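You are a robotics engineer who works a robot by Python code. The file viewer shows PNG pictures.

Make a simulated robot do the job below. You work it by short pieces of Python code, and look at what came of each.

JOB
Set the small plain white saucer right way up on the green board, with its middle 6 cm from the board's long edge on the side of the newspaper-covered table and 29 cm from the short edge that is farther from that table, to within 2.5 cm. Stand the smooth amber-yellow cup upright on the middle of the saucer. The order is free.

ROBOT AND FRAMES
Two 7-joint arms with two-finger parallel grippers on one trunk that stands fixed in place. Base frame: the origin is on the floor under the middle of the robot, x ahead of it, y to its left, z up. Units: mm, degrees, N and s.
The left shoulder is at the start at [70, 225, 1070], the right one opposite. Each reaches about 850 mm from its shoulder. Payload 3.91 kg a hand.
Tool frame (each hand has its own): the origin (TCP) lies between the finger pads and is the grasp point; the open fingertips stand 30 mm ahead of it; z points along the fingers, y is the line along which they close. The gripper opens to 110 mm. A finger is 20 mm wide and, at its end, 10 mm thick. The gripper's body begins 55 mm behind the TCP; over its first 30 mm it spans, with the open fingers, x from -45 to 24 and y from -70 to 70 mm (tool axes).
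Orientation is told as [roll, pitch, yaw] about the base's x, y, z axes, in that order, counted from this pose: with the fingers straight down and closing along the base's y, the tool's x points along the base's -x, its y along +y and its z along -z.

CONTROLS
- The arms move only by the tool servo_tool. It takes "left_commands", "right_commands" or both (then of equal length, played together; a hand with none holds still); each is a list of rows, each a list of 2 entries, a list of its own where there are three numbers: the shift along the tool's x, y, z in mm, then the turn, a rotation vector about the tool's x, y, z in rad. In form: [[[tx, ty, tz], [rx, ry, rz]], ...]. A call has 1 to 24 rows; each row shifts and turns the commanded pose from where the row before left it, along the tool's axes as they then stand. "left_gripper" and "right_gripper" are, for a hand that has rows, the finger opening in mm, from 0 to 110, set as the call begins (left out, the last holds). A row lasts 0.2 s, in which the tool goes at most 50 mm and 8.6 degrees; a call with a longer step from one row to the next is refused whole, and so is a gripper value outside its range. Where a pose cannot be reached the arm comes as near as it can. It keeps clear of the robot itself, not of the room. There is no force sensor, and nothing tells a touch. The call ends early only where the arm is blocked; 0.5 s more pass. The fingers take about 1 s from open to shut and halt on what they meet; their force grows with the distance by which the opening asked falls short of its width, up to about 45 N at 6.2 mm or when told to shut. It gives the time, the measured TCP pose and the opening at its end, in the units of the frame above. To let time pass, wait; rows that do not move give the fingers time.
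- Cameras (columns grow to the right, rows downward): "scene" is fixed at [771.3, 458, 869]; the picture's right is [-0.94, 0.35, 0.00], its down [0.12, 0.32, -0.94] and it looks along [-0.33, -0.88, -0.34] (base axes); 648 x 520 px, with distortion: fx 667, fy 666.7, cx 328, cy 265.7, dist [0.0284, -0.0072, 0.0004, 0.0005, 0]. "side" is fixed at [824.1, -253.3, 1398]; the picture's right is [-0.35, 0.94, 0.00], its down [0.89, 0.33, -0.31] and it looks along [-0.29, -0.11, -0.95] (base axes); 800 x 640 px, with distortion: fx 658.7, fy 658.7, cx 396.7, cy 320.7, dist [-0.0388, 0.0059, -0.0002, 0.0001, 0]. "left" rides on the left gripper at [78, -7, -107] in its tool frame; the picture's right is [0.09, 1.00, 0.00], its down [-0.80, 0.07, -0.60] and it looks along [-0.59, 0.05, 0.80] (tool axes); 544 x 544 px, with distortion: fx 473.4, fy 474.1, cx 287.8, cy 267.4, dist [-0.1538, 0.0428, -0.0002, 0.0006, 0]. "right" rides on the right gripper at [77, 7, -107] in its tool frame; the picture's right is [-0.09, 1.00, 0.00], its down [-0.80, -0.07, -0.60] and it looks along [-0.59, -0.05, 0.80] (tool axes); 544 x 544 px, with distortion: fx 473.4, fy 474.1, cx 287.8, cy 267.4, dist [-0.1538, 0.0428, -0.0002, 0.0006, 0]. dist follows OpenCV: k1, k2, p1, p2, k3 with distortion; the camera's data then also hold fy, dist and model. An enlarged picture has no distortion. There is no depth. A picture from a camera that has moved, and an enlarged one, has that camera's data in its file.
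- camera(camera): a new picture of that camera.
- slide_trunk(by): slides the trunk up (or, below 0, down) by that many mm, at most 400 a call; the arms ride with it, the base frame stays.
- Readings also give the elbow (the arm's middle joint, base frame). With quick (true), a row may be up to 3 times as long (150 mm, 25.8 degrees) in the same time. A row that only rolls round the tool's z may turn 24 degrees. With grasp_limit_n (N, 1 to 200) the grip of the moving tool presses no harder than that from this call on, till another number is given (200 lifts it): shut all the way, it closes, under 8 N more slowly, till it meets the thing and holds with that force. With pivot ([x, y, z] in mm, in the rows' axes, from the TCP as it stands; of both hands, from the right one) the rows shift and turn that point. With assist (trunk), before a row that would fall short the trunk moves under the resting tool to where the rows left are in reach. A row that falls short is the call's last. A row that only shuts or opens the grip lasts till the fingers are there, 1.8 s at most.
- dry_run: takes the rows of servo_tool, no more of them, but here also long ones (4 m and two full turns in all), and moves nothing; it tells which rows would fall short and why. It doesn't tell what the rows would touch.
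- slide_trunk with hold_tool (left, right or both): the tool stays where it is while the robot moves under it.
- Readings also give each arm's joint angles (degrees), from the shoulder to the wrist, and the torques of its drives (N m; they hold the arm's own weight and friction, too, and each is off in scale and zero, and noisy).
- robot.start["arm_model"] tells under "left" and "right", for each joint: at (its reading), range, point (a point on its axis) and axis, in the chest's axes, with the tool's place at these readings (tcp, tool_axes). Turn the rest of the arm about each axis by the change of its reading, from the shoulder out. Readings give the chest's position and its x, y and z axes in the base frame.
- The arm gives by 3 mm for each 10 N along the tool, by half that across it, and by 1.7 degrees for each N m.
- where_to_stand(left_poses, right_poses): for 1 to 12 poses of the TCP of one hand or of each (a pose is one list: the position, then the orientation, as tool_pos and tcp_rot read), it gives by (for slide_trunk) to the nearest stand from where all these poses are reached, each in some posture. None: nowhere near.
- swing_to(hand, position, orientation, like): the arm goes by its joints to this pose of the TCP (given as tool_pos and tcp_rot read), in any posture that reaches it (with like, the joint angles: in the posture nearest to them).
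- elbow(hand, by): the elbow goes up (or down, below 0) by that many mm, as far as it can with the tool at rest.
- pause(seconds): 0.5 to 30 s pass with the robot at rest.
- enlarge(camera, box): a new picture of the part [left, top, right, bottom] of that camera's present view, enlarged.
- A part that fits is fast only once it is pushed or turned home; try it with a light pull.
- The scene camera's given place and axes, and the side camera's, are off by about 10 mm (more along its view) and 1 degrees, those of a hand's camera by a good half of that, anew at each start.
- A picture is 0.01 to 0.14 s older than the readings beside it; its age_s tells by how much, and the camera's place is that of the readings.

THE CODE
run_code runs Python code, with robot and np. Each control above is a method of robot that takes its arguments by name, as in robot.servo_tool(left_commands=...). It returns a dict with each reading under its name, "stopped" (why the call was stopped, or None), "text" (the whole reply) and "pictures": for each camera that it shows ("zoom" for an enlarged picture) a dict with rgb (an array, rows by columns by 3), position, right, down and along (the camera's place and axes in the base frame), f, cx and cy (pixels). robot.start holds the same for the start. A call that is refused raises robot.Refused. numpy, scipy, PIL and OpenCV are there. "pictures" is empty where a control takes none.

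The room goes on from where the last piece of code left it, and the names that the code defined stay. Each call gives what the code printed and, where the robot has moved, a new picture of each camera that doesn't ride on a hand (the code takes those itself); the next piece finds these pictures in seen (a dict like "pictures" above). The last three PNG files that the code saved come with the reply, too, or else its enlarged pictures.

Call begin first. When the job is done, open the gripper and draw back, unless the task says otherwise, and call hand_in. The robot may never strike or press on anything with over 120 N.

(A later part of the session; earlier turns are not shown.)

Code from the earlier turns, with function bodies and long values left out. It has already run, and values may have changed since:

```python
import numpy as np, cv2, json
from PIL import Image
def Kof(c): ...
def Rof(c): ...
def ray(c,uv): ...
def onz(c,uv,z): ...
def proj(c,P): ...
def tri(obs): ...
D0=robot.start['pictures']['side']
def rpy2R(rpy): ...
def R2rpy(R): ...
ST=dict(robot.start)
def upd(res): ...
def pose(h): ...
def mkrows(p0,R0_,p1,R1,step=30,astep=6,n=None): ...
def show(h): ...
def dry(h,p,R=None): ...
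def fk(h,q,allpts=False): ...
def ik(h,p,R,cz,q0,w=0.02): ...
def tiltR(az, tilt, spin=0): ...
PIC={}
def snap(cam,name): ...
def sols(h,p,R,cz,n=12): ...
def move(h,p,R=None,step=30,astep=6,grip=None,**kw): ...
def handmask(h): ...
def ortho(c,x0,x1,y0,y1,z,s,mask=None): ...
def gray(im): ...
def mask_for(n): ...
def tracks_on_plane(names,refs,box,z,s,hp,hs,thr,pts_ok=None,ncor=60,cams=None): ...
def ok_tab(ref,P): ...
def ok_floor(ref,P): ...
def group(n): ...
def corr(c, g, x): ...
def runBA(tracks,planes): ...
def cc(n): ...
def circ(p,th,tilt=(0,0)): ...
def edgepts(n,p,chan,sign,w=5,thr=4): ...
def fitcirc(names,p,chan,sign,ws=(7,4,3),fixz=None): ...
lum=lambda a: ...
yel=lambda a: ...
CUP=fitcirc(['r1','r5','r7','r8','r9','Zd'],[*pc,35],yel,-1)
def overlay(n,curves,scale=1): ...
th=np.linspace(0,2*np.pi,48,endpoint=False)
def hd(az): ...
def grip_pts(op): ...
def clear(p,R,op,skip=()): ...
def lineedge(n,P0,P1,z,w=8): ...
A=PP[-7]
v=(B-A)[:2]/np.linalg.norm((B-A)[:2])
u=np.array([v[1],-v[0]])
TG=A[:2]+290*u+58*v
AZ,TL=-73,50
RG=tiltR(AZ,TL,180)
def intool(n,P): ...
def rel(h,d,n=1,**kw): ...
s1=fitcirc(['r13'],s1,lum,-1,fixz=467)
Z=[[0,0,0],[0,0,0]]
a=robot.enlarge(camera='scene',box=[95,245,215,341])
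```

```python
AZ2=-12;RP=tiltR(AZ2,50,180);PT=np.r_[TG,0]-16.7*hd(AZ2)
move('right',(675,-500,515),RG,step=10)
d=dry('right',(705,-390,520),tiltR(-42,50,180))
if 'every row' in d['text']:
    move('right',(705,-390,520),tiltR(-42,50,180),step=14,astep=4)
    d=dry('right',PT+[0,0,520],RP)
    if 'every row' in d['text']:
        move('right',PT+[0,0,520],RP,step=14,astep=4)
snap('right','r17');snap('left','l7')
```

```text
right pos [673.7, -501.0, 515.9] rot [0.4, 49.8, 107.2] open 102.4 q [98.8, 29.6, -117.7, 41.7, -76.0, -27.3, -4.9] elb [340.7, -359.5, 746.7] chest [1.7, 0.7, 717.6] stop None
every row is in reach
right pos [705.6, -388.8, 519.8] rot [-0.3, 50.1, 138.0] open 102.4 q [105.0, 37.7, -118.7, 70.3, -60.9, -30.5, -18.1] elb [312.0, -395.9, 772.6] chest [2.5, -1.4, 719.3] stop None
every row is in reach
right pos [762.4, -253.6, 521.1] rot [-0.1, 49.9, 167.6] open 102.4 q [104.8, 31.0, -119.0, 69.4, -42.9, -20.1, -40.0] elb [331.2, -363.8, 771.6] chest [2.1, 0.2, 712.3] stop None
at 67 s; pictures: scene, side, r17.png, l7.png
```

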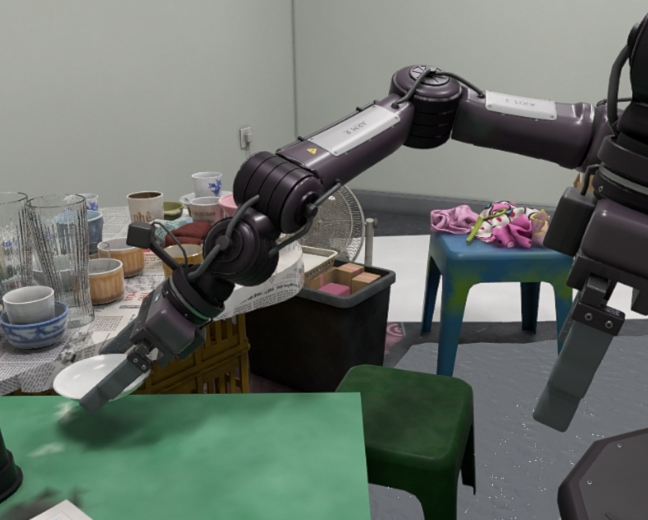

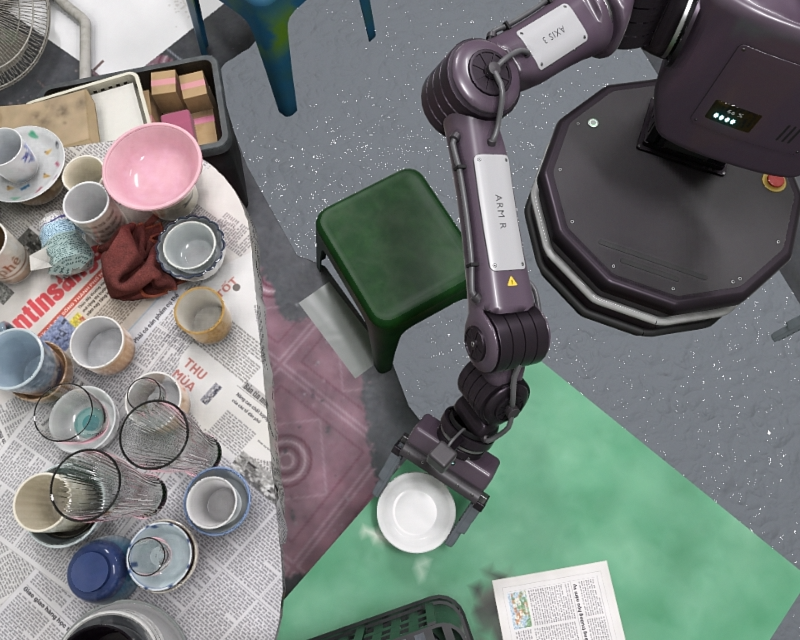

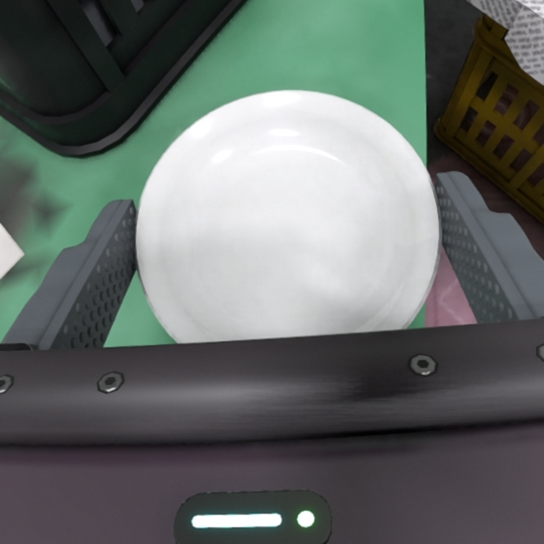

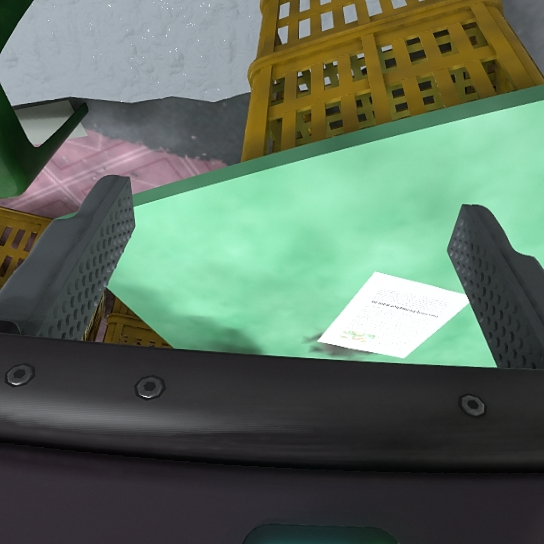

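```python
RL=tiltR(-48,45);PL=np.array([570,0,520.])
d=dry('left',PL,RL)
if 'every row' in d['text']: move('left',PL,RL,step=20)
move('right',PT+[0,0,487],RP,step=8)
c=snap('left','l8')
uv=proj(cc('l8'),[*TG,460]);print(uv)
LB=[int(uv[0]-75),int(uv[1]-75),int(uv[0]+75),int(uv[1]+75)]
def zoom(cam,box,name):
    a=robot.enlarge(camera=cam,box=[int(b) for b in box])['pictures']['zoom'];PIC[name]=a;a['st']=dict(ST);Image.fromarray(a['rgb']).save(name+'.png');return a
zoom('left',LB,'lz1');zoom('scene',[45,350,165,446],'Sz1')
```

```text
every row is in reach
left pos [569.1, 0.5, 519.2] rot [0.3, -45.0, -48.2] open 110.0 q [105.0, 36.4, -109.4, 104.8, -34.7, -7.4, 110.1] elb [316.4, 389.6, 771.0] chest [2.2, 0.2, 712.0] stop None
right pos [759.4, -254.4, 486.2] rot [-0.1, 50.1, 168.0] open 102.4 q [101.5, 31.1, -120.0, 69.4, -38.8, -22.1, -40.8] elb [332.7, -365.0, 750.9] chest [2.2, 0.2, 712.0] stop None
[256.4 254.6]
at 71 s; pictures: scene, side, l8.png, lz1.png, Sz1.png
```

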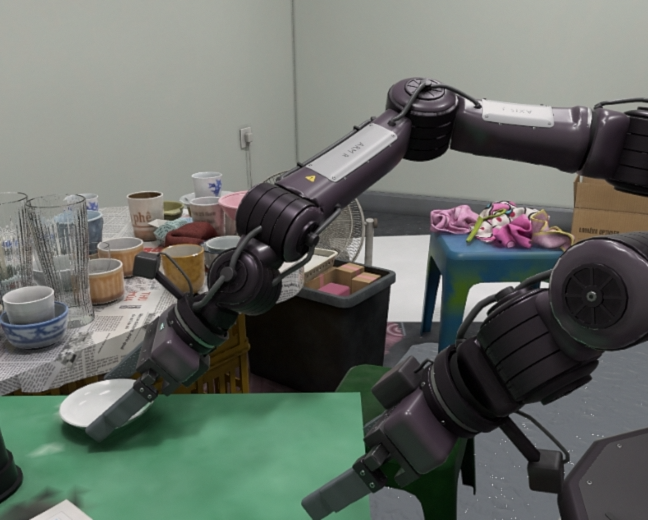

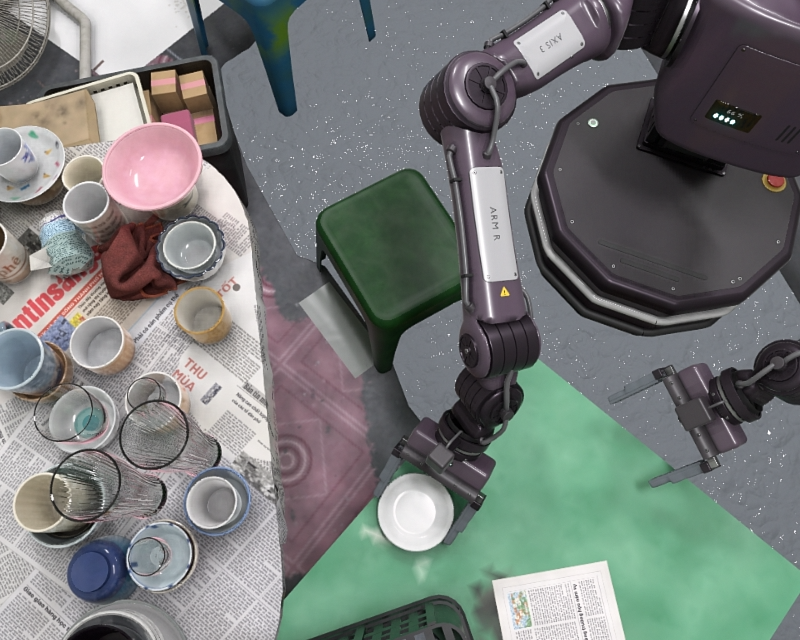

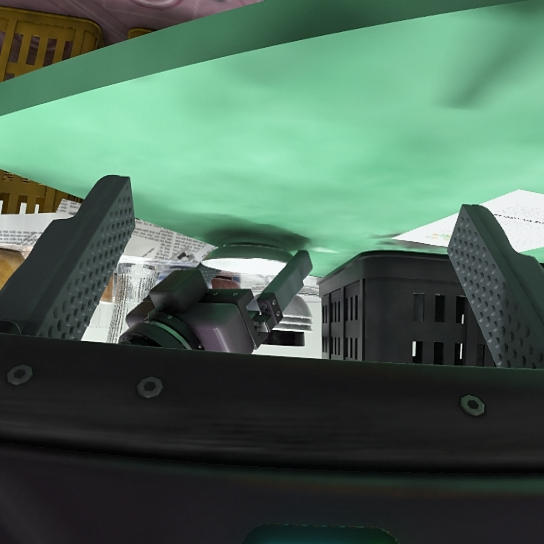

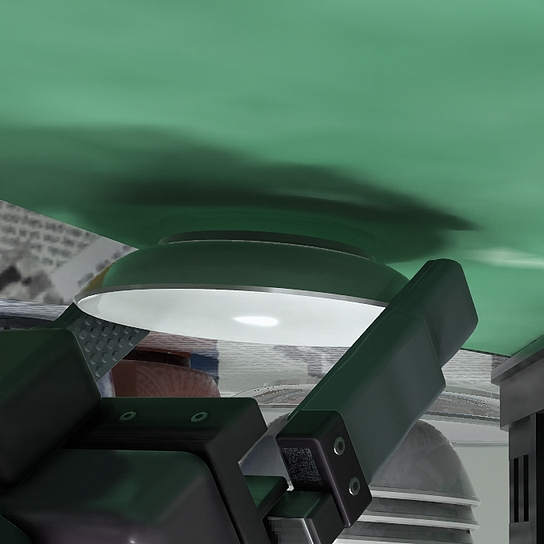

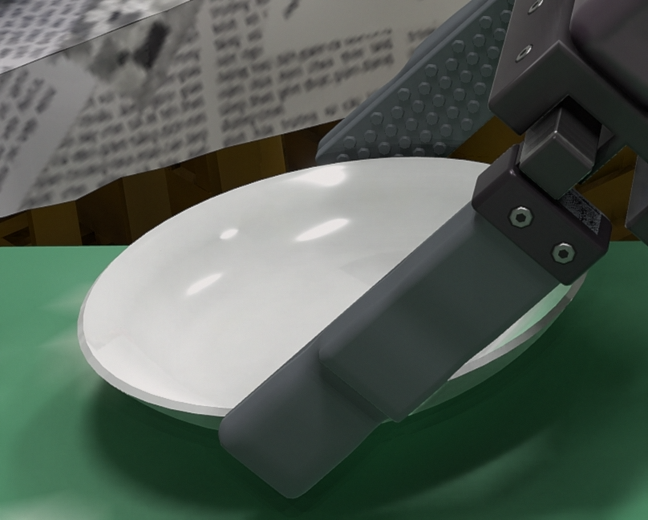

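```python
def relb(h,d,n=1,**kw):
    return rel(h,pose(h)[1].T@np.array(d,float),n,**kw)
def shift(a,b,box,sr=40):
    x0,y0,x1,y1=box;A_=gray(a['rgb']);B_=gray(b['rgb'])
    X0,Y0=max(0,x0-sr),max(0,y0-sr)
    r=cv2.matchTemplate(B_[Y0:y1+sr,X0:x1+sr],A_[y0:y1,x0:x1],cv2.TM_CCOEFF_NORMED);i,j=np.unravel_index(r.argmax(),r.shape)
    return (int(X0+j-x0),int(Y0+i-y0),round(float(r.max()),2))
ref=PIC['lz1']
def track(name):
    b=zoom('left',LB,name);print('   saucer',shift(ref,b,(130,270,330,335),60),'body',shift(ref,b,(290,420,370,500),60));return b
relb('right',[1,0,-3.5],2);track('lz2')
relb('right',[0,0,-1.5],1);track('lz3')
relb('right',[0,0,-1.5],1);track('lz4')
```

```text
right pos [760.5, -255.5, 484.5] rot [-0.1, 50.1, 168.0] open 102.4 q [101.0, 30.9, -120.1, 68.8, -38.4, -21.9, -40.9] elb [333.9, -364.0, 754.9] chest [2.3, 0.1, 712.0] stop None
   saucer (-1, -12, 1.0) body (3, -14, 0.96)
right pos [760.3, -255.2, 481.7] rot [-0.1, 50.1, 168.0] open 102.4 q [100.8, 30.8, -120.1, 68.8, -38.3, -22.1, -40.9] elb [333.3, -365.0, 750.1] chest [2.2, 0.1, 712.0] stop None
   saucer (0, -19, 0.99) body (6, -22, 0.94)
right pos [759.5, -255.4, 479.9] rot [-0.1, 50.1, 168.0] open 102.4 q [100.7, 30.8, -120.2, 68.8, -38.0, -22.2, -40.9] elb [332.9, -363.2, 747.7] chest [2.2, 0.2, 712.0] stop None
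   saucer (1, -25, 0.99) body (6, -29, 0.95)
at 73 s; pictures: scene, side, lz2.png, lz3.png, lz4.png
```

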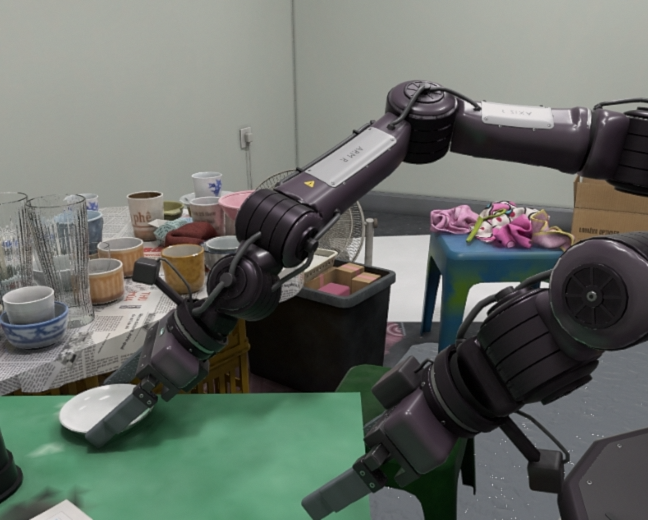

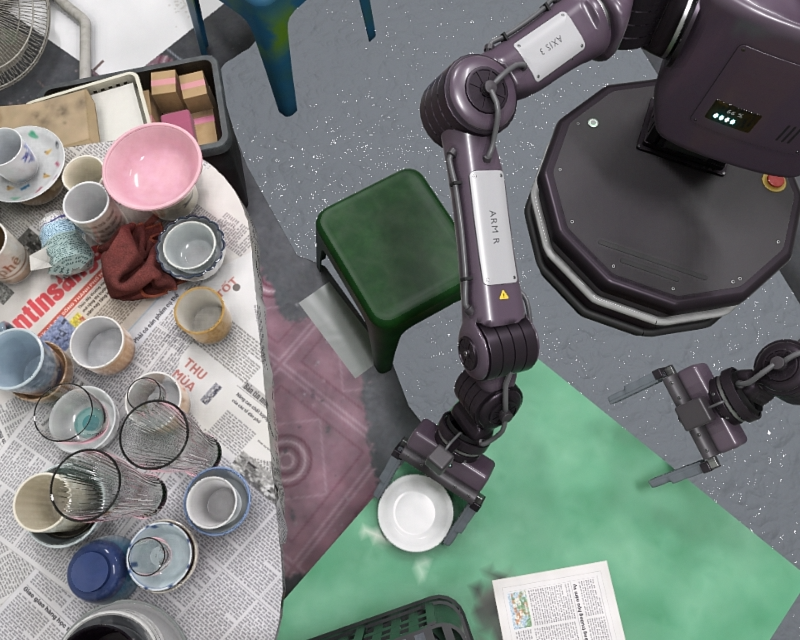

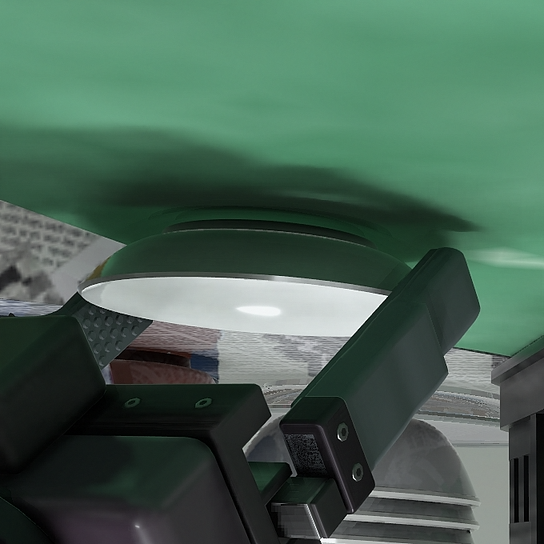

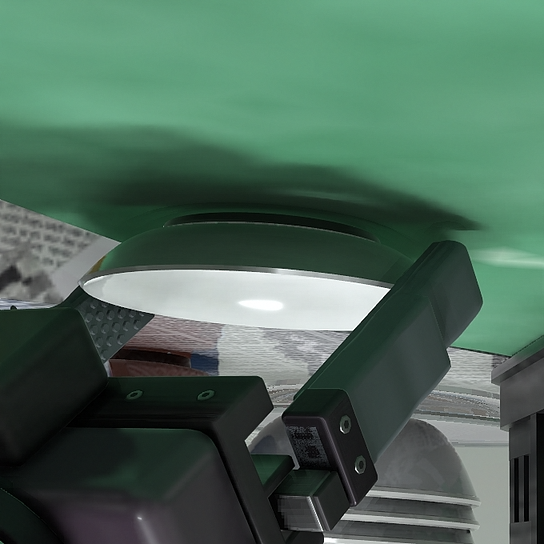

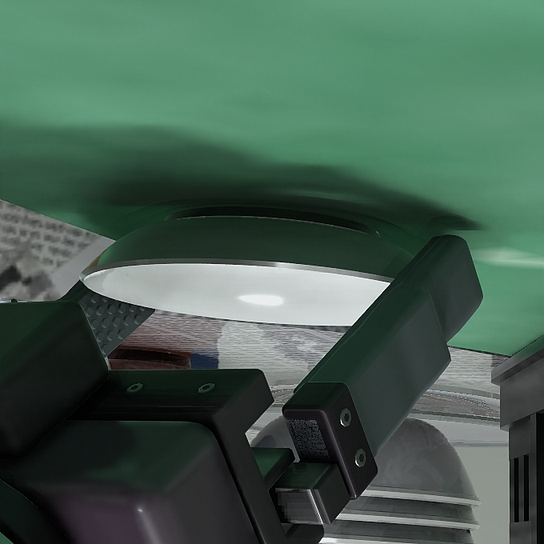

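```python
relb('right',[0,0,-1.2],1);track('lz5')
relb('right',[0,0,-1.2],1);track('lz6')
```

```text
right pos [760.0, -255.5, 479.8] rot [-0.2, 50.1, 167.9] open 102.4 q [100.6, 30.8, -120.2, 68.6, -38.0, -22.1, -41.0] elb [332.9, -363.2, 747.7] chest [2.0, 0.2, 712.0] stop None
   saucer (3, -25, 0.99) body (7, -29, 0.95)
right pos [759.9, -255.5, 479.8] rot [-0.2, 50.2, 167.9] open 102.4 q [100.6, 30.8, -120.2, 68.6, -37.9, -22.2, -41.0] elb [332.9, -363.2, 747.7] chest [2.0, 0.2, 712.1] stop None
   saucer (3, -25, 0.99) body (7, -29, 0.93)
at 74 s; pictures: scene, side, lz5.png, lz6.png
```

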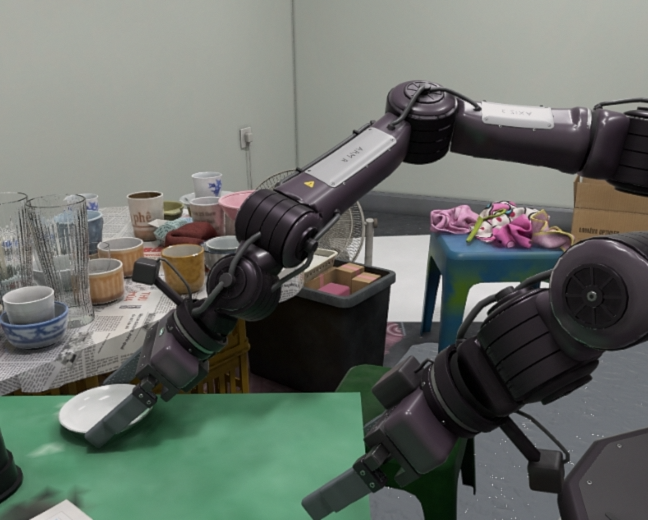

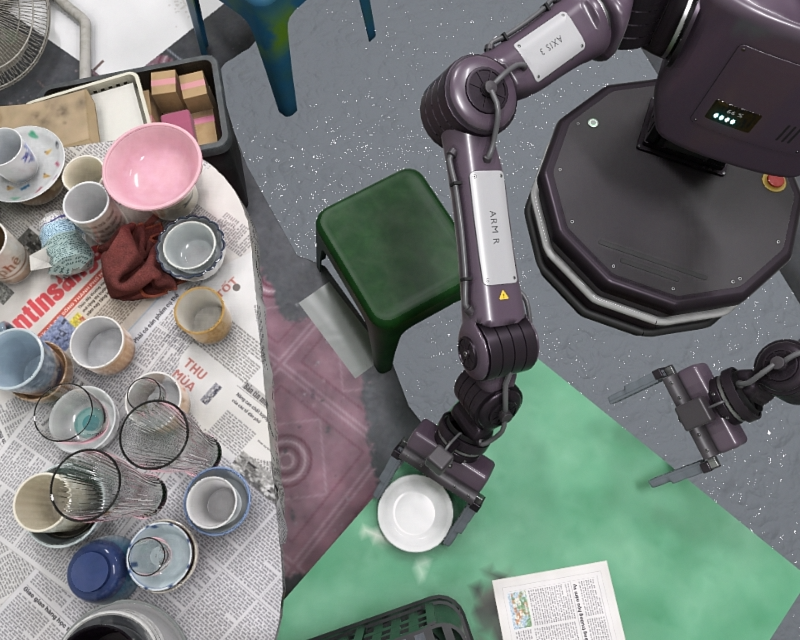

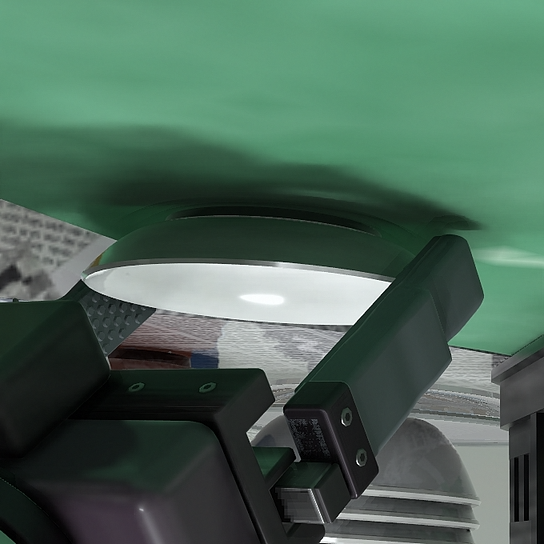

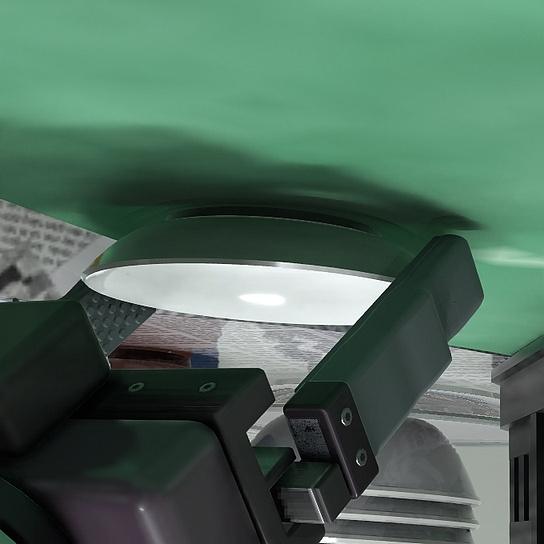

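```python
relb('right',[0,0,1.5],1)
upd(robot.servo_tool(right_commands=[Z]*7,right_gripper=110));show('right')
track('lz7');snap('right','r18')
if ST['right_opening']>108:
    rel('right',[0,0,-30],5);rel('right',[0,0,-50],3)
    snap('right','r19')
```

```text
right pos [759.9, -255.5, 479.8] rot [-0.2, 50.2, 167.9] open 102.4 q [100.6, 30.8, -120.2, 68.7, -37.9, -22.3, -40.9] elb [332.9, -363.2, 747.7] chest [2.0, 0.2, 712.0] stop None
right pos [759.5, -254.3, 478.9] rot [-0.2, 50.2, 167.9] open 109.9 q [100.5, 30.8, -120.2, 68.8, -37.9, -22.3, -40.9] elb [332.9, -363.2, 747.7] chest [2.2, 0.2, 712.0] stop None
   saucer (-2, -25, 0.99) body (21, -32, 0.94)
right pos [737.6, -249.8, 497.3] rot [-0.2, 50.2, 167.9] open 109.9 q [104.3, 34.0, -120.4, 76.6, -41.1, -24.7, -38.0] elb [322.3, -380.0, 762.6] chest [1.9, -0.2, 713.0] stop None
right pos [699.9, -243.2, 530.9] rot [-0.1, 50.3, 167.8] open 109.9 q [109.2, 39.0, -118.2, 87.9, -48.1, -28.0, -33.9] elb [304.6, -400.6, 783.8] chest [1.8, -0.2, 712.9] stop None
at 79 s; pictures: scene, side, lz7.png, r18.png, r19.png
```

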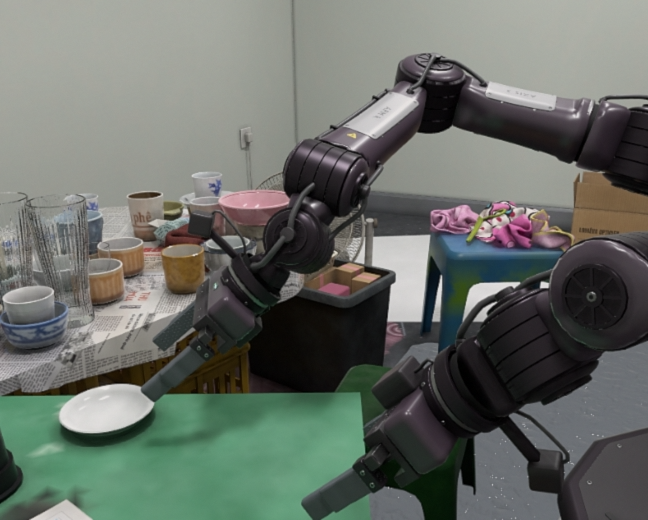

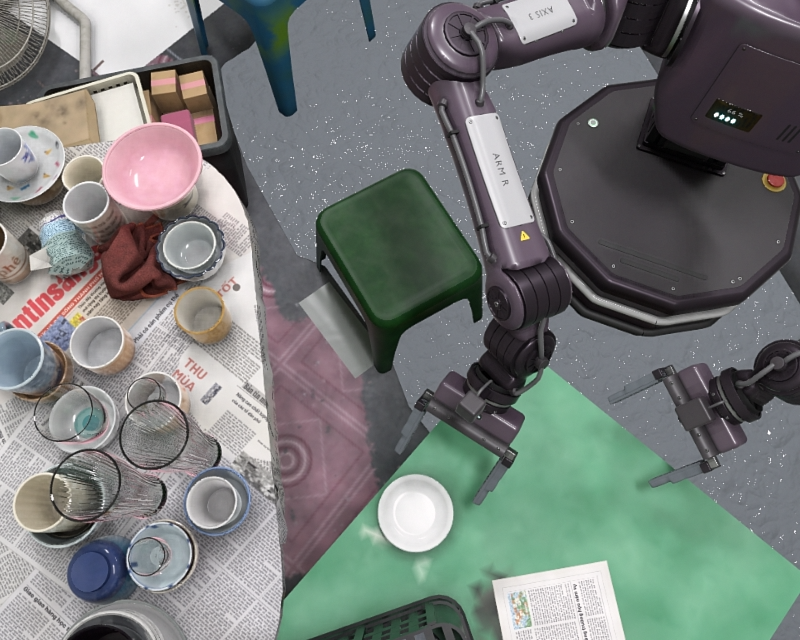

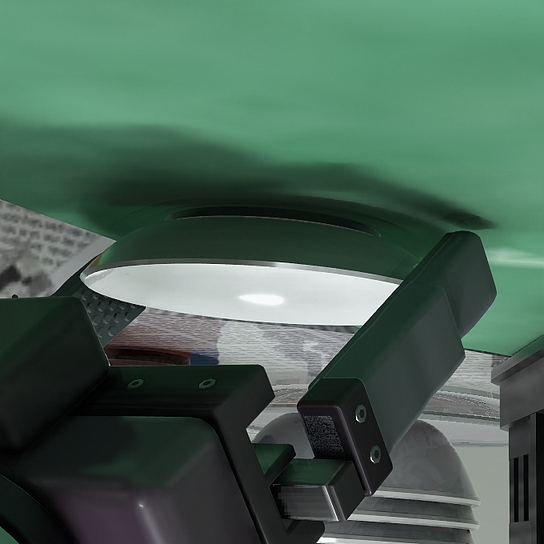

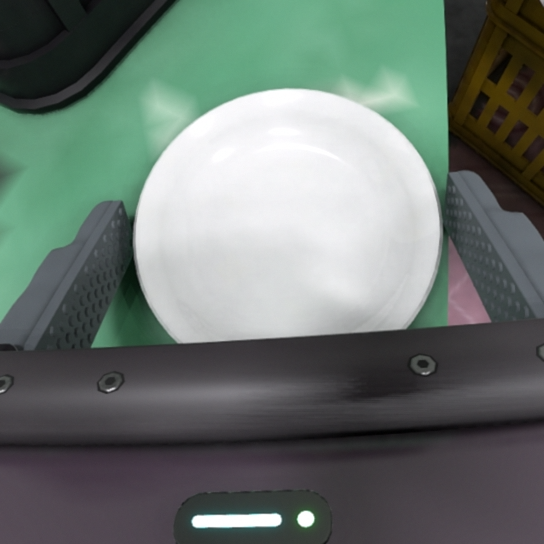

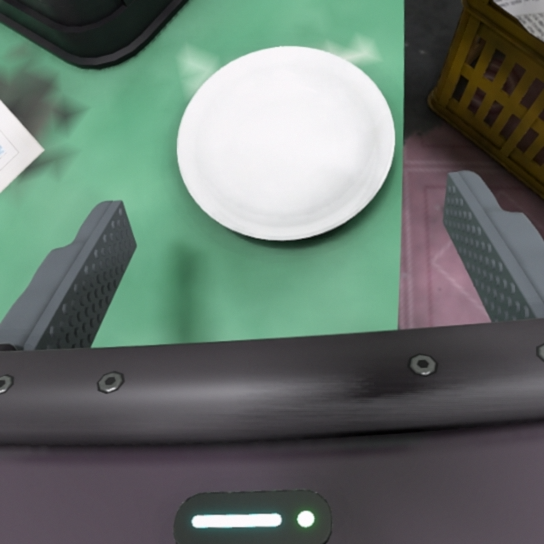

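```python
PIC['D1']=seen['side'];PIC['S1']=seen['scene'];zoom('side',[340,440,490,590],'Dz1')
SA2=fitcirc(['r19','D1','S1','Dz1'],[*TG,466,51.4],lum,-1)
for n in('r19','D1'):
    s=fitcirc([n],SA2,lum,-1,fixz=466);e=lineedge(n,A[:2]+180*u,A[:2]+400*u,448);print(n,'from short',(s[:2]-A[:2])@u,'from long',(s[:2]-A[:2])@v-np.median(e))
# bowl outline check
Image.fromarray(overlay('r1',[circ([540.7,-710,499,53],th),circ([540.7,-710,505,38],th)],2)[:700]).save('a.png')
for az,t in [(-10,40),(-20,40),(-30,40),(-40,40),(-20,45),(-30,45),(-20,35)]:
    tr=np.radians(t);R=tiltR(az,t,180);p=np.array([CUP[0],CUP[1],500])-15*R[:,2]
    q,e=ik('right',p,R,712,[100,60,-110,60,-45,-20,-50],w=0.05)
    print(az,t,p,q,round(e,1),clear(p,R,84),fk('right',q,True)[2][3:6]+[0,0,712])
```

```text
[776.56, -258.27, 465.82, 51.66] {'r19': (120, 0.01, 0.12), 'D1': (120, -0.26, 0.51), 'S1': (104, 0.45, 0.52), 'Dz1': (120, -0.06, 0.06)}
[776.58, -258.13, 466.0, 51.64] {'r19': (120, -0.0, 0.0)}
r19 from short 289.496725807595 from long 58.13374944827372
[776.16, -258.8, 466.0, 51.48] {'D1': (120, 0.0, 0.01)}
D1 from short 289.33483360923225 from long 58.10886063821029
-10 40 [ 621.  -642.6  511.5] [ 105.1   69.6 -114.3   54.8  -44.1   11.2  -87.6] 0.1 {'cup': 6, 'vase': 123, 'ribbed': 86, 'glass': 100, 'bowl': 13, 'bowlin': 19, 'pink': 42, 'zmin': 482.1} [[ 188.  -498.8  734.7]
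 [ 455.2 -597.8  713. ]
 [ 499.7 -620.4  657. ]]
-20 40 [ 621.5 -641.   511.5] [ 104.7   69.9 -112.4   58.7  -45.8    1.5  -78.1] 0.0 {'cup': 6, 'vase': 116, 'ribbed': 78, 'glass': 92, 'bowl': 7, 'bowlin': 16, 'pink': 59, 'zmin': 482.1} [[ 187.4 -499.1  734. ]
 [ 460.7 -579.9  714.2]
 [ 505.6 -598.2  657. ]]
-30 40 [ 622.2 -639.4  511.5] [ 104.2   68.3 -111.4   60.2  -48.4   -6.7  -68.1] 0.0 {'cup': 6, 'vase': 111, 'ribbed': 70, 'glass': 84, 'bowl': 2, 'bowlin': 13, 'pink': 75, 'zmin': 482.1} [[ 194.6 -495.8  735.1]
 [ 472.  -561.7  716.2]
 [ 515.3 -577.4  657. ]]
-40 40 [ 623.1 -638.1  511.5] [ 103.4   65.3 -110.6   59.4  -52.2  -13.2  -57.8] 0.0 {'cup': 6, 'vase': 107, 'ribbed': 62, 'glass': 75, 'bowl': 0, 'bowlin': 14, 'pink': 85, 'zmin': 482.1} [[ 208.9 -488.5  737. ]
 [ 488.6 -544.1  718.8]
 [ 528.5 -558.6  657. ]]
-20 45 [ 620.5 -640.6  510.6] [ 103.6   74.1 -111.9   64.7  -39.5   -2.2  -77.6] 0.0 {'cup': 6, 'vase': 116, 'ribbed': 78, 'glass': 92, 'bowl': 6, 'bowlin': 12, 'pink': 59, 'zmin': 482.3} [[ 167.7 -507.3  727.1]
 [ 442.9 -578.4  698.4]
 [ 493.3 -593.7  644.9]]
-30 45 [ 621.3 -639.   510.6] [ 103.5   72.3 -111.5   66.4  -42.5  -11.1  -67.7] 0.0 {'cup': 6, 'vase': 110, 'ribbed': 70, 'glass': 83, 'bowl': 2, 'bowlin': 12, 'pink': 75, 'zmin': 482.3} [[ 176.5 -503.9  729.1]
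 [ 455.6 -558.4  700.9]
 [ 503.9 -570.8  645. ]]
-20 35 [ 622.4 -641.3  512.3] [ 105.2   64.7 -113.6   51.2  -51.5    6.   -79.1] 0.1 {'cup': 6, 'vase': 117, 'ribbed': 79, 'glass': 93, 'bowl': 8, 'bowlin': 17, 'pink': 60, 'zmin': 482.0} [[ 210.6 -487.2  741.2]
 [ 480.2 -580.8  728.1]
 [ 518.9 -603.1  667.9]]
at 79 s; pictures: Dz1.png, a.png
```

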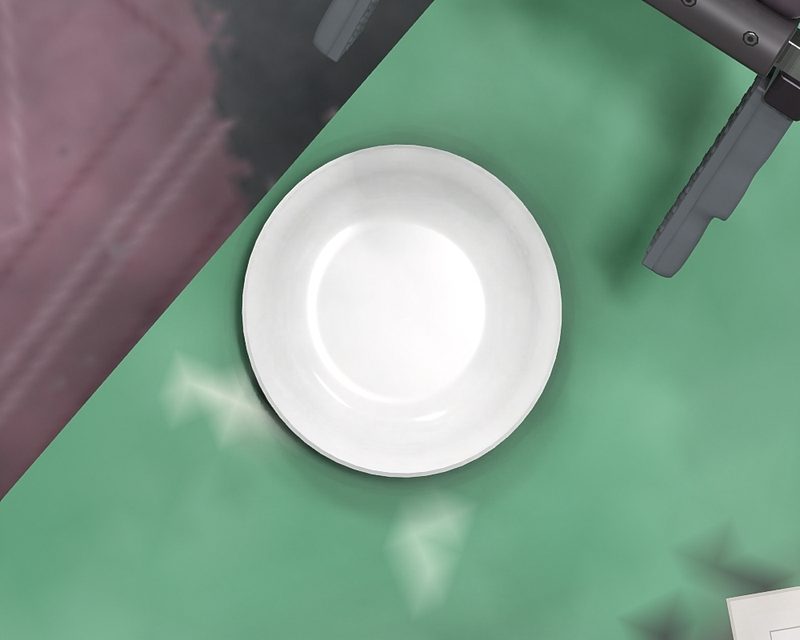

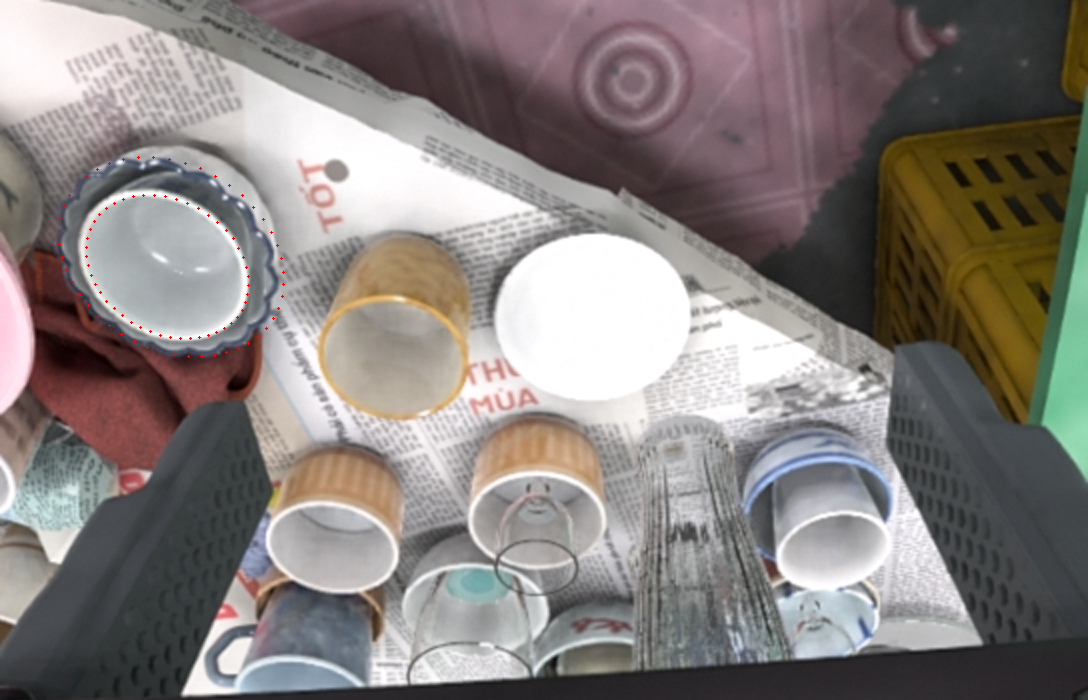

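```python
AZC=-8;RC=tiltR(AZC,40,180);PC=np.array([CUP[0],CUP[1],500])-15*RC[:,2]
for dz in(0,30,70):print(clear(PC+[0,0,dz],RC,86))
move('right',(680,-300,590),RC,step=25)
d=dry('right',PC+[0,0,75],RC)
if 'every row' in d['text']:
    move('right',PC+[0,0,75],RC,step=25,grip=86)
c=snap('right','r20')
Image.fromarray(overlay('r20',[circ(CUP,th)],2)[:760]).save('r20.png')
dry('right',PC,RC)
```

```text
{'cup': 7, 'vase': 124, 'ribbed': 88, 'glass': 102, 'bowl': 14, 'bowlin': 19, 'pink': 39, 'zmin': 482.1}
{'cup': 7, 'vase': 121, 'ribbed': 90, 'glass': 102, 'bowl': 33, 'bowlin': 40, 'pink': 48, 'zmin': 512.1}
{'cup': 34, 'vase': 116, 'ribbed': 106, 'glass': 104, 'bowl': 62, 'bowlin': 66, 'pink': 65, 'zmin': 552.1}
right pos [679.8, -299.8, 588.7] rot [-0.1, 39.9, 172.2] open 109.9 q [117.3, 46.3, -115.1, 84.9, -58.4, -9.5, -44.7] elb [268.0, -430.1, 806.1] chest [1.8, -0.2, 712.9] stop None
every row is in reach
right pos [622.0, -641.4, 587.1] rot [0.2, 40.1, 172.3] open 86.3 q [120.1, 66.8, -122.8, 52.4, -52.0, 15.4, -90.1] elb [191.4, -492.8, 766.7] chest [0.4, -0.5, 711.6] stop None
every row is in reach
at 84 s; pictures: scene, side, r20.png
```

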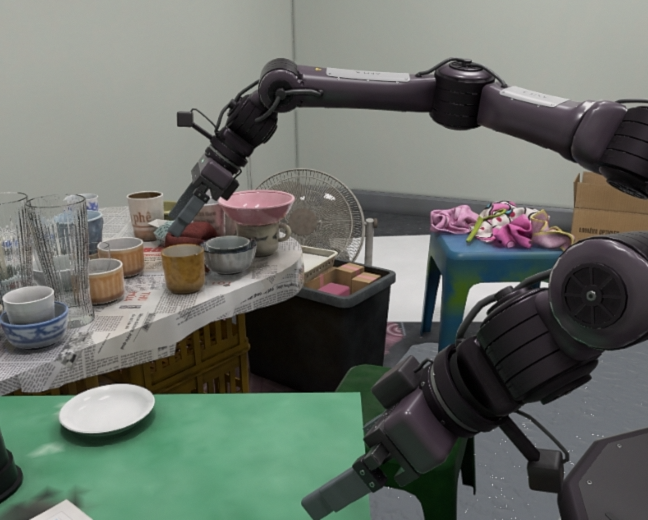

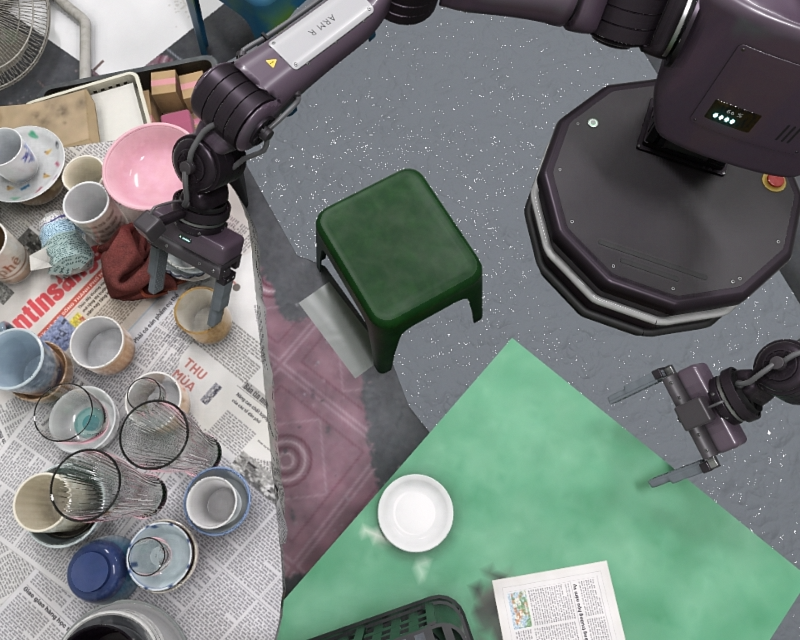

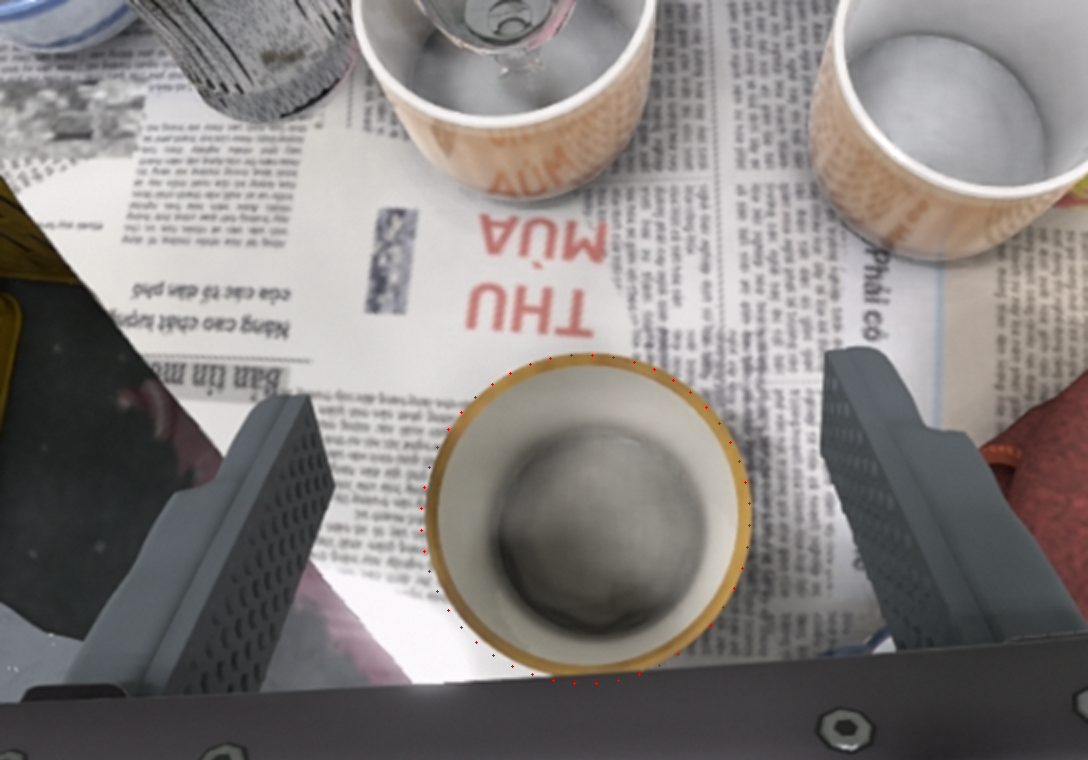

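```python
def toolfix(n,P):
    # position in the tool frame, free of the noise in the camera's reported place
    return intool(n,P)-(intool(n,PIC[n]['position'])-[77,7,-107])
move('right',PC+[0,0,35],RC,step=10)
c=snap('right','r21');c1=fitcirc(['r21'],CUP,yel,-1,fixz=519);d=toolfix('r21',c1[:3]);print(d,intool('r21',CUP[:3]))
if abs(d[1]-0.4)<3:
    p,R=pose('right')
    rel('right',R.T@[0,0,-(p[2]-PC[2])]+[0,d[1]-0.4,0],5)
    c=snap('right','r22')
zoom('scene',[140,200,280,312],'Sz2');zoom('side',[130,220,290,360],'Dz2')
```

```text
right pos [621.8, -644.1, 546.9] rot [0.3, 40.0, 172.3] open 86.3 q [114.8, 68.6, -122.1, 54.2, -46.7, 14.8, -88.8] elb [188.8, -499.2, 753.1] chest [0.5, -0.5, 711.6] stop None
Traceback (most recent call last):
  File "code36", line 6, in <module>
    c=snap('right','r21');c1=fitcirc(['r21'],CUP,yel,-1,fixz=519);d=toolfix('r21',c1[:3]);print(d,intool('r21',CUP[:3]))
                             ~~~~~~~^^^^^^^^^^^^^^^^^^^^^^^^^^^^^
  File "code20", line 24, in fitcirc
    p=least_squares(lambda p:np.concatenate([f1(p,n) for n in E]),p,loss='cauchy',f_scale=.5).x
      ~~~~~~~~~~~~~^^^^^^^^^^^^^^^^^^^^^^^^^^^^^^^^^^^^^^^^^^^^^^^^^^^^^^^^^^^^^^^^^^^^^^^^^^
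  File "code20", line 24, in <lambda>
    p=least_squares(lambda p:np.concatenate([f1(p,n) for n in E]),p,loss='cauchy',f_scale=.5).x
                             ~~~~~~~~~~~~~~^^^^^^^^^^^^^^^^^^^^^^
ValueError: need at least one array to concatenate
at 85 s; pictures: scene, side, r21.png
```

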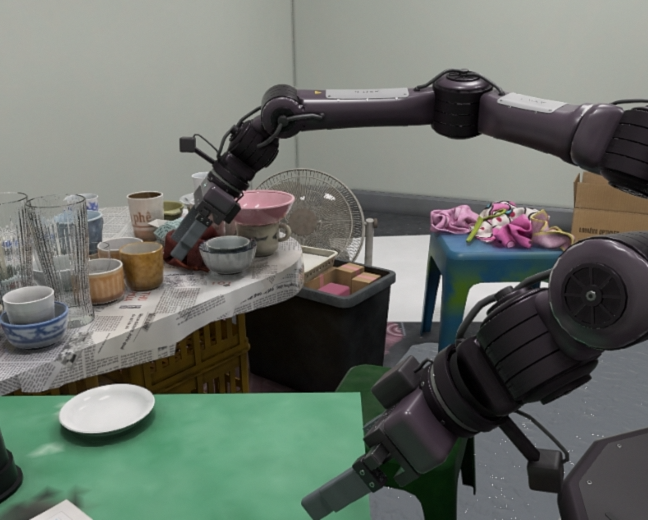

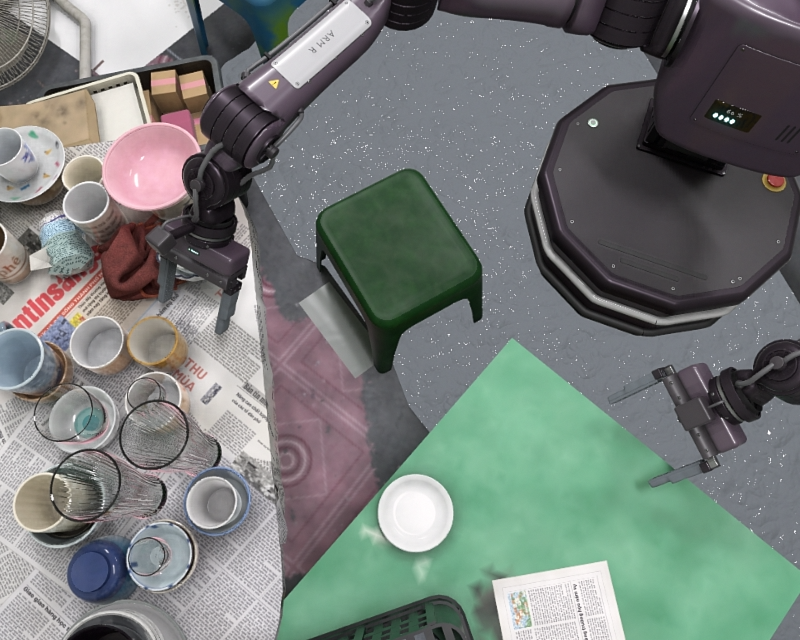

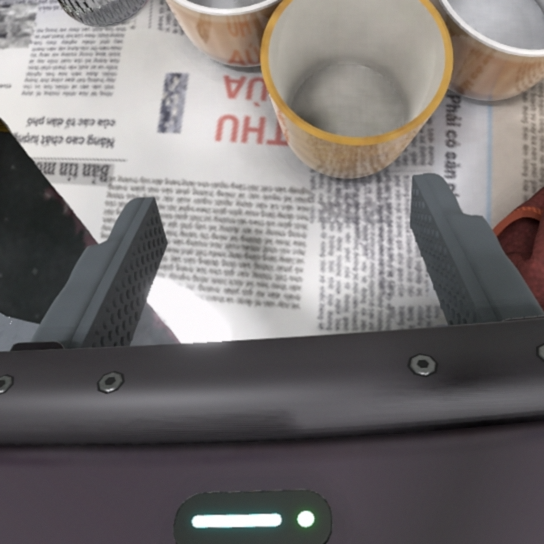

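```python
p,R=pose('right');move('right',p+[0,0,45],RC,step=15)
move('right',(660,-655,595),RC,step=15)
snap('right','r22')
upd(robot.pause(seconds=2))
snap('right','r23')
a=robot.camera(camera='side')['pictures']['side'];PIC['D2']=a
zoom('side',[50,280,240,450],'Dz2')
df=np.abs(a['rgb'].astype(int)-D0['rgb'].astype(int)).max(2).clip(0,85)*3
Image.fromarray(np.hstack([D0['rgb'][100:640,:320],a['rgb'][100:640,:320],np.dstack([df]*3)[100:640,:320].astype(np.uint8)])).save('a.png')
```

```text
right pos [622.7, -643.3, 592.3] rot [-0.6, 40.1, 171.6] open 86.3 q [119.7, 66.7, -121.2, 51.3, -53.3, 15.5, -90.7] elb [193.6, -490.3, 764.8] chest [0.4, -0.4, 711.6] stop None
right pos [658.5, -655.5, 595.7] rot [0.1, 39.9, 171.7] open 86.3 q [111.4, 53.3, -123.3, 30.3, -50.0, 27.3, -91.0] elb [251.2, -459.1, 769.4] chest [0.5, -0.4, 711.6] stop None
at 89 s; pictures: scene, side, r23.png, Dz2.png, a.png
```

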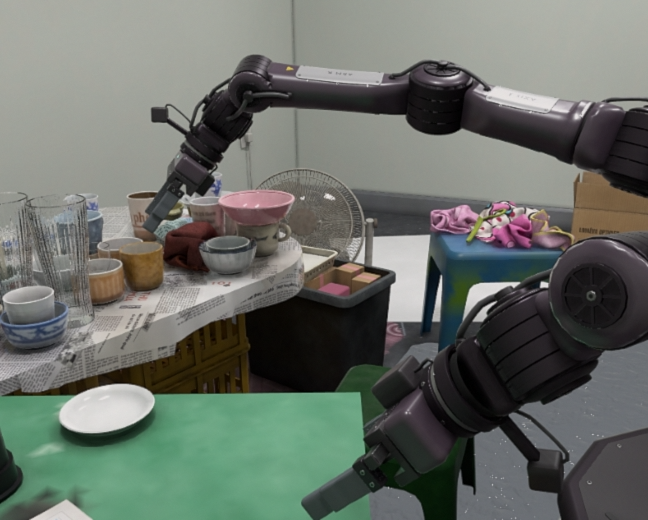

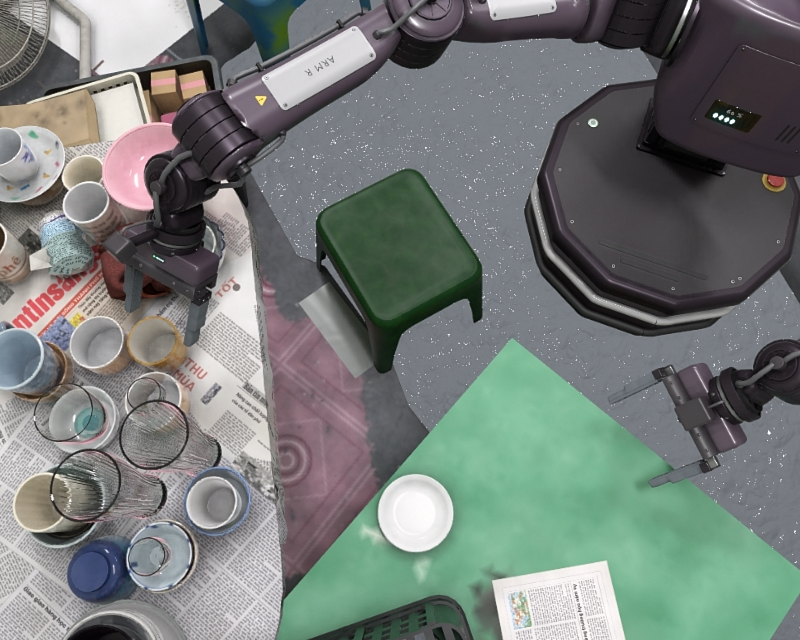

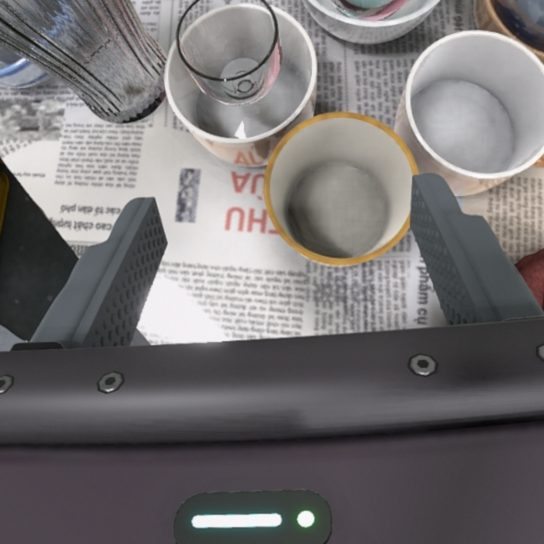

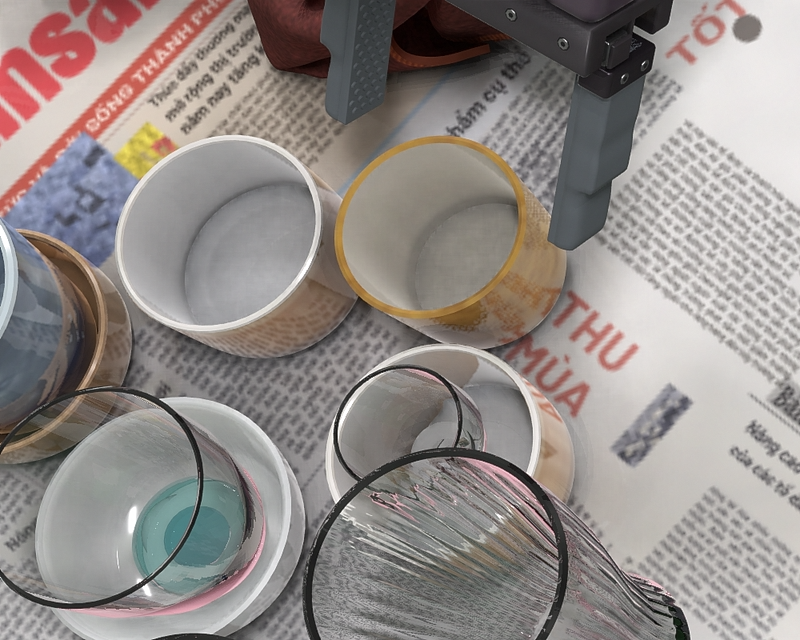

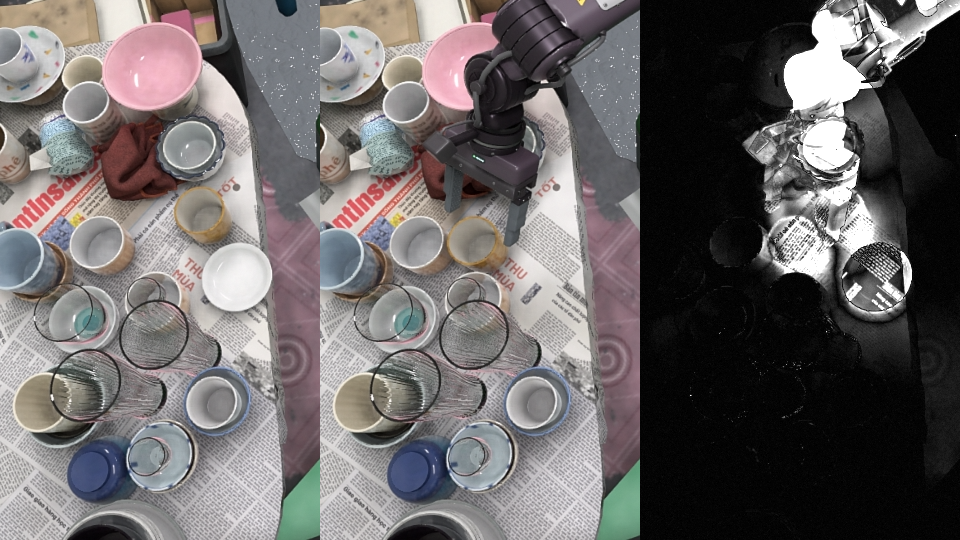

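```python
pc=tri([(cc('r23'),(341,188)),(cc('Dz2'),(430,229))])[0];print(pc)
CUP2=fitcirc(['r21','r22','r23','Dz2'],[*pc,36],yel,-1)
pr=tri([(cc('r23'),(480,105)),(cc('Dz2'),(219,233))])[0];print(pr)
RB2=fitcirc(['r22','r23','Dz2','r1','r2'],[*pr,38],lum,-1,ws=(4,3,2))
RB1=fitcirc(['r22','r23','r9','r1','r2','r8'],[770,-652,506,38],lum,-1,ws=(4,3,2))
print('glass',tri([(cc('r23'),(228,37)),(cc('Dz2'),(397,425)),(cc('r1'),(268,283))]))
Image.fromarray(overlay('Dz2',[circ(x,th) for x in(CUP2,RB1,RB2)],1)).save('a.png')
Image.fromarray(overlay('r23',[circ(x,th) for x in(CUP2,RB1,RB2)],2)[:700]).save('b.png')
for r in(RB1,RB2):
    d=r[:2]-CUP2[:2];print('dist',np.hypot(*d),'dir',np.degrees(np.arctan2(d[1],d[0])),'gap',np.hypot(*d)-r[3]-CUP2[3])
```

```text
[ 695.1 -686.5  515.6]
[694.82, -686.1, 518.88, 35.87] {'r21': (85, -0.16, 0.51), 'r22': (108, -0.0, 0.1), 'r23': (109, -0.01, 0.09), 'Dz2': (120, 0.07, 0.15)}
[ 724.2 -765.8  505. ]
[724.98, -766.89, 506.39, 39.85] {'r22': (71, -0.12, 0.23), 'r23': (75, -0.32, 0.32), 'Dz2': (71, -0.18, 0.24), 'r1': (105, 0.28, 0.29), 'r2': (120, 0.36, 0.36)}
[768.65, -650.46, 507.29, 39.52] {'r22': (94, -0.29, 0.3), 'r23': (94, -0.19, 0.21), 'r9': (80, -0.12, 0.13), 'r1': (111, 0.51, 0.52), 'r2': (108, 0.6, 0.65), 'r8': (74, -0.12, 0.14)}
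glass (array([ 768.1, -650.8,  540.6]), [np.float64(1.0064080829705921), np.float64(0.5729156834420804), np.float64(0.94591524270361)])
dist 81.97640602337223 dir 25.765786145695223 gap 6.590186496183563
dist 86.24113831127227 dir -69.53564861119176 gap 10.525970137725544
at 89 s; pictures: a.png, b.png
```

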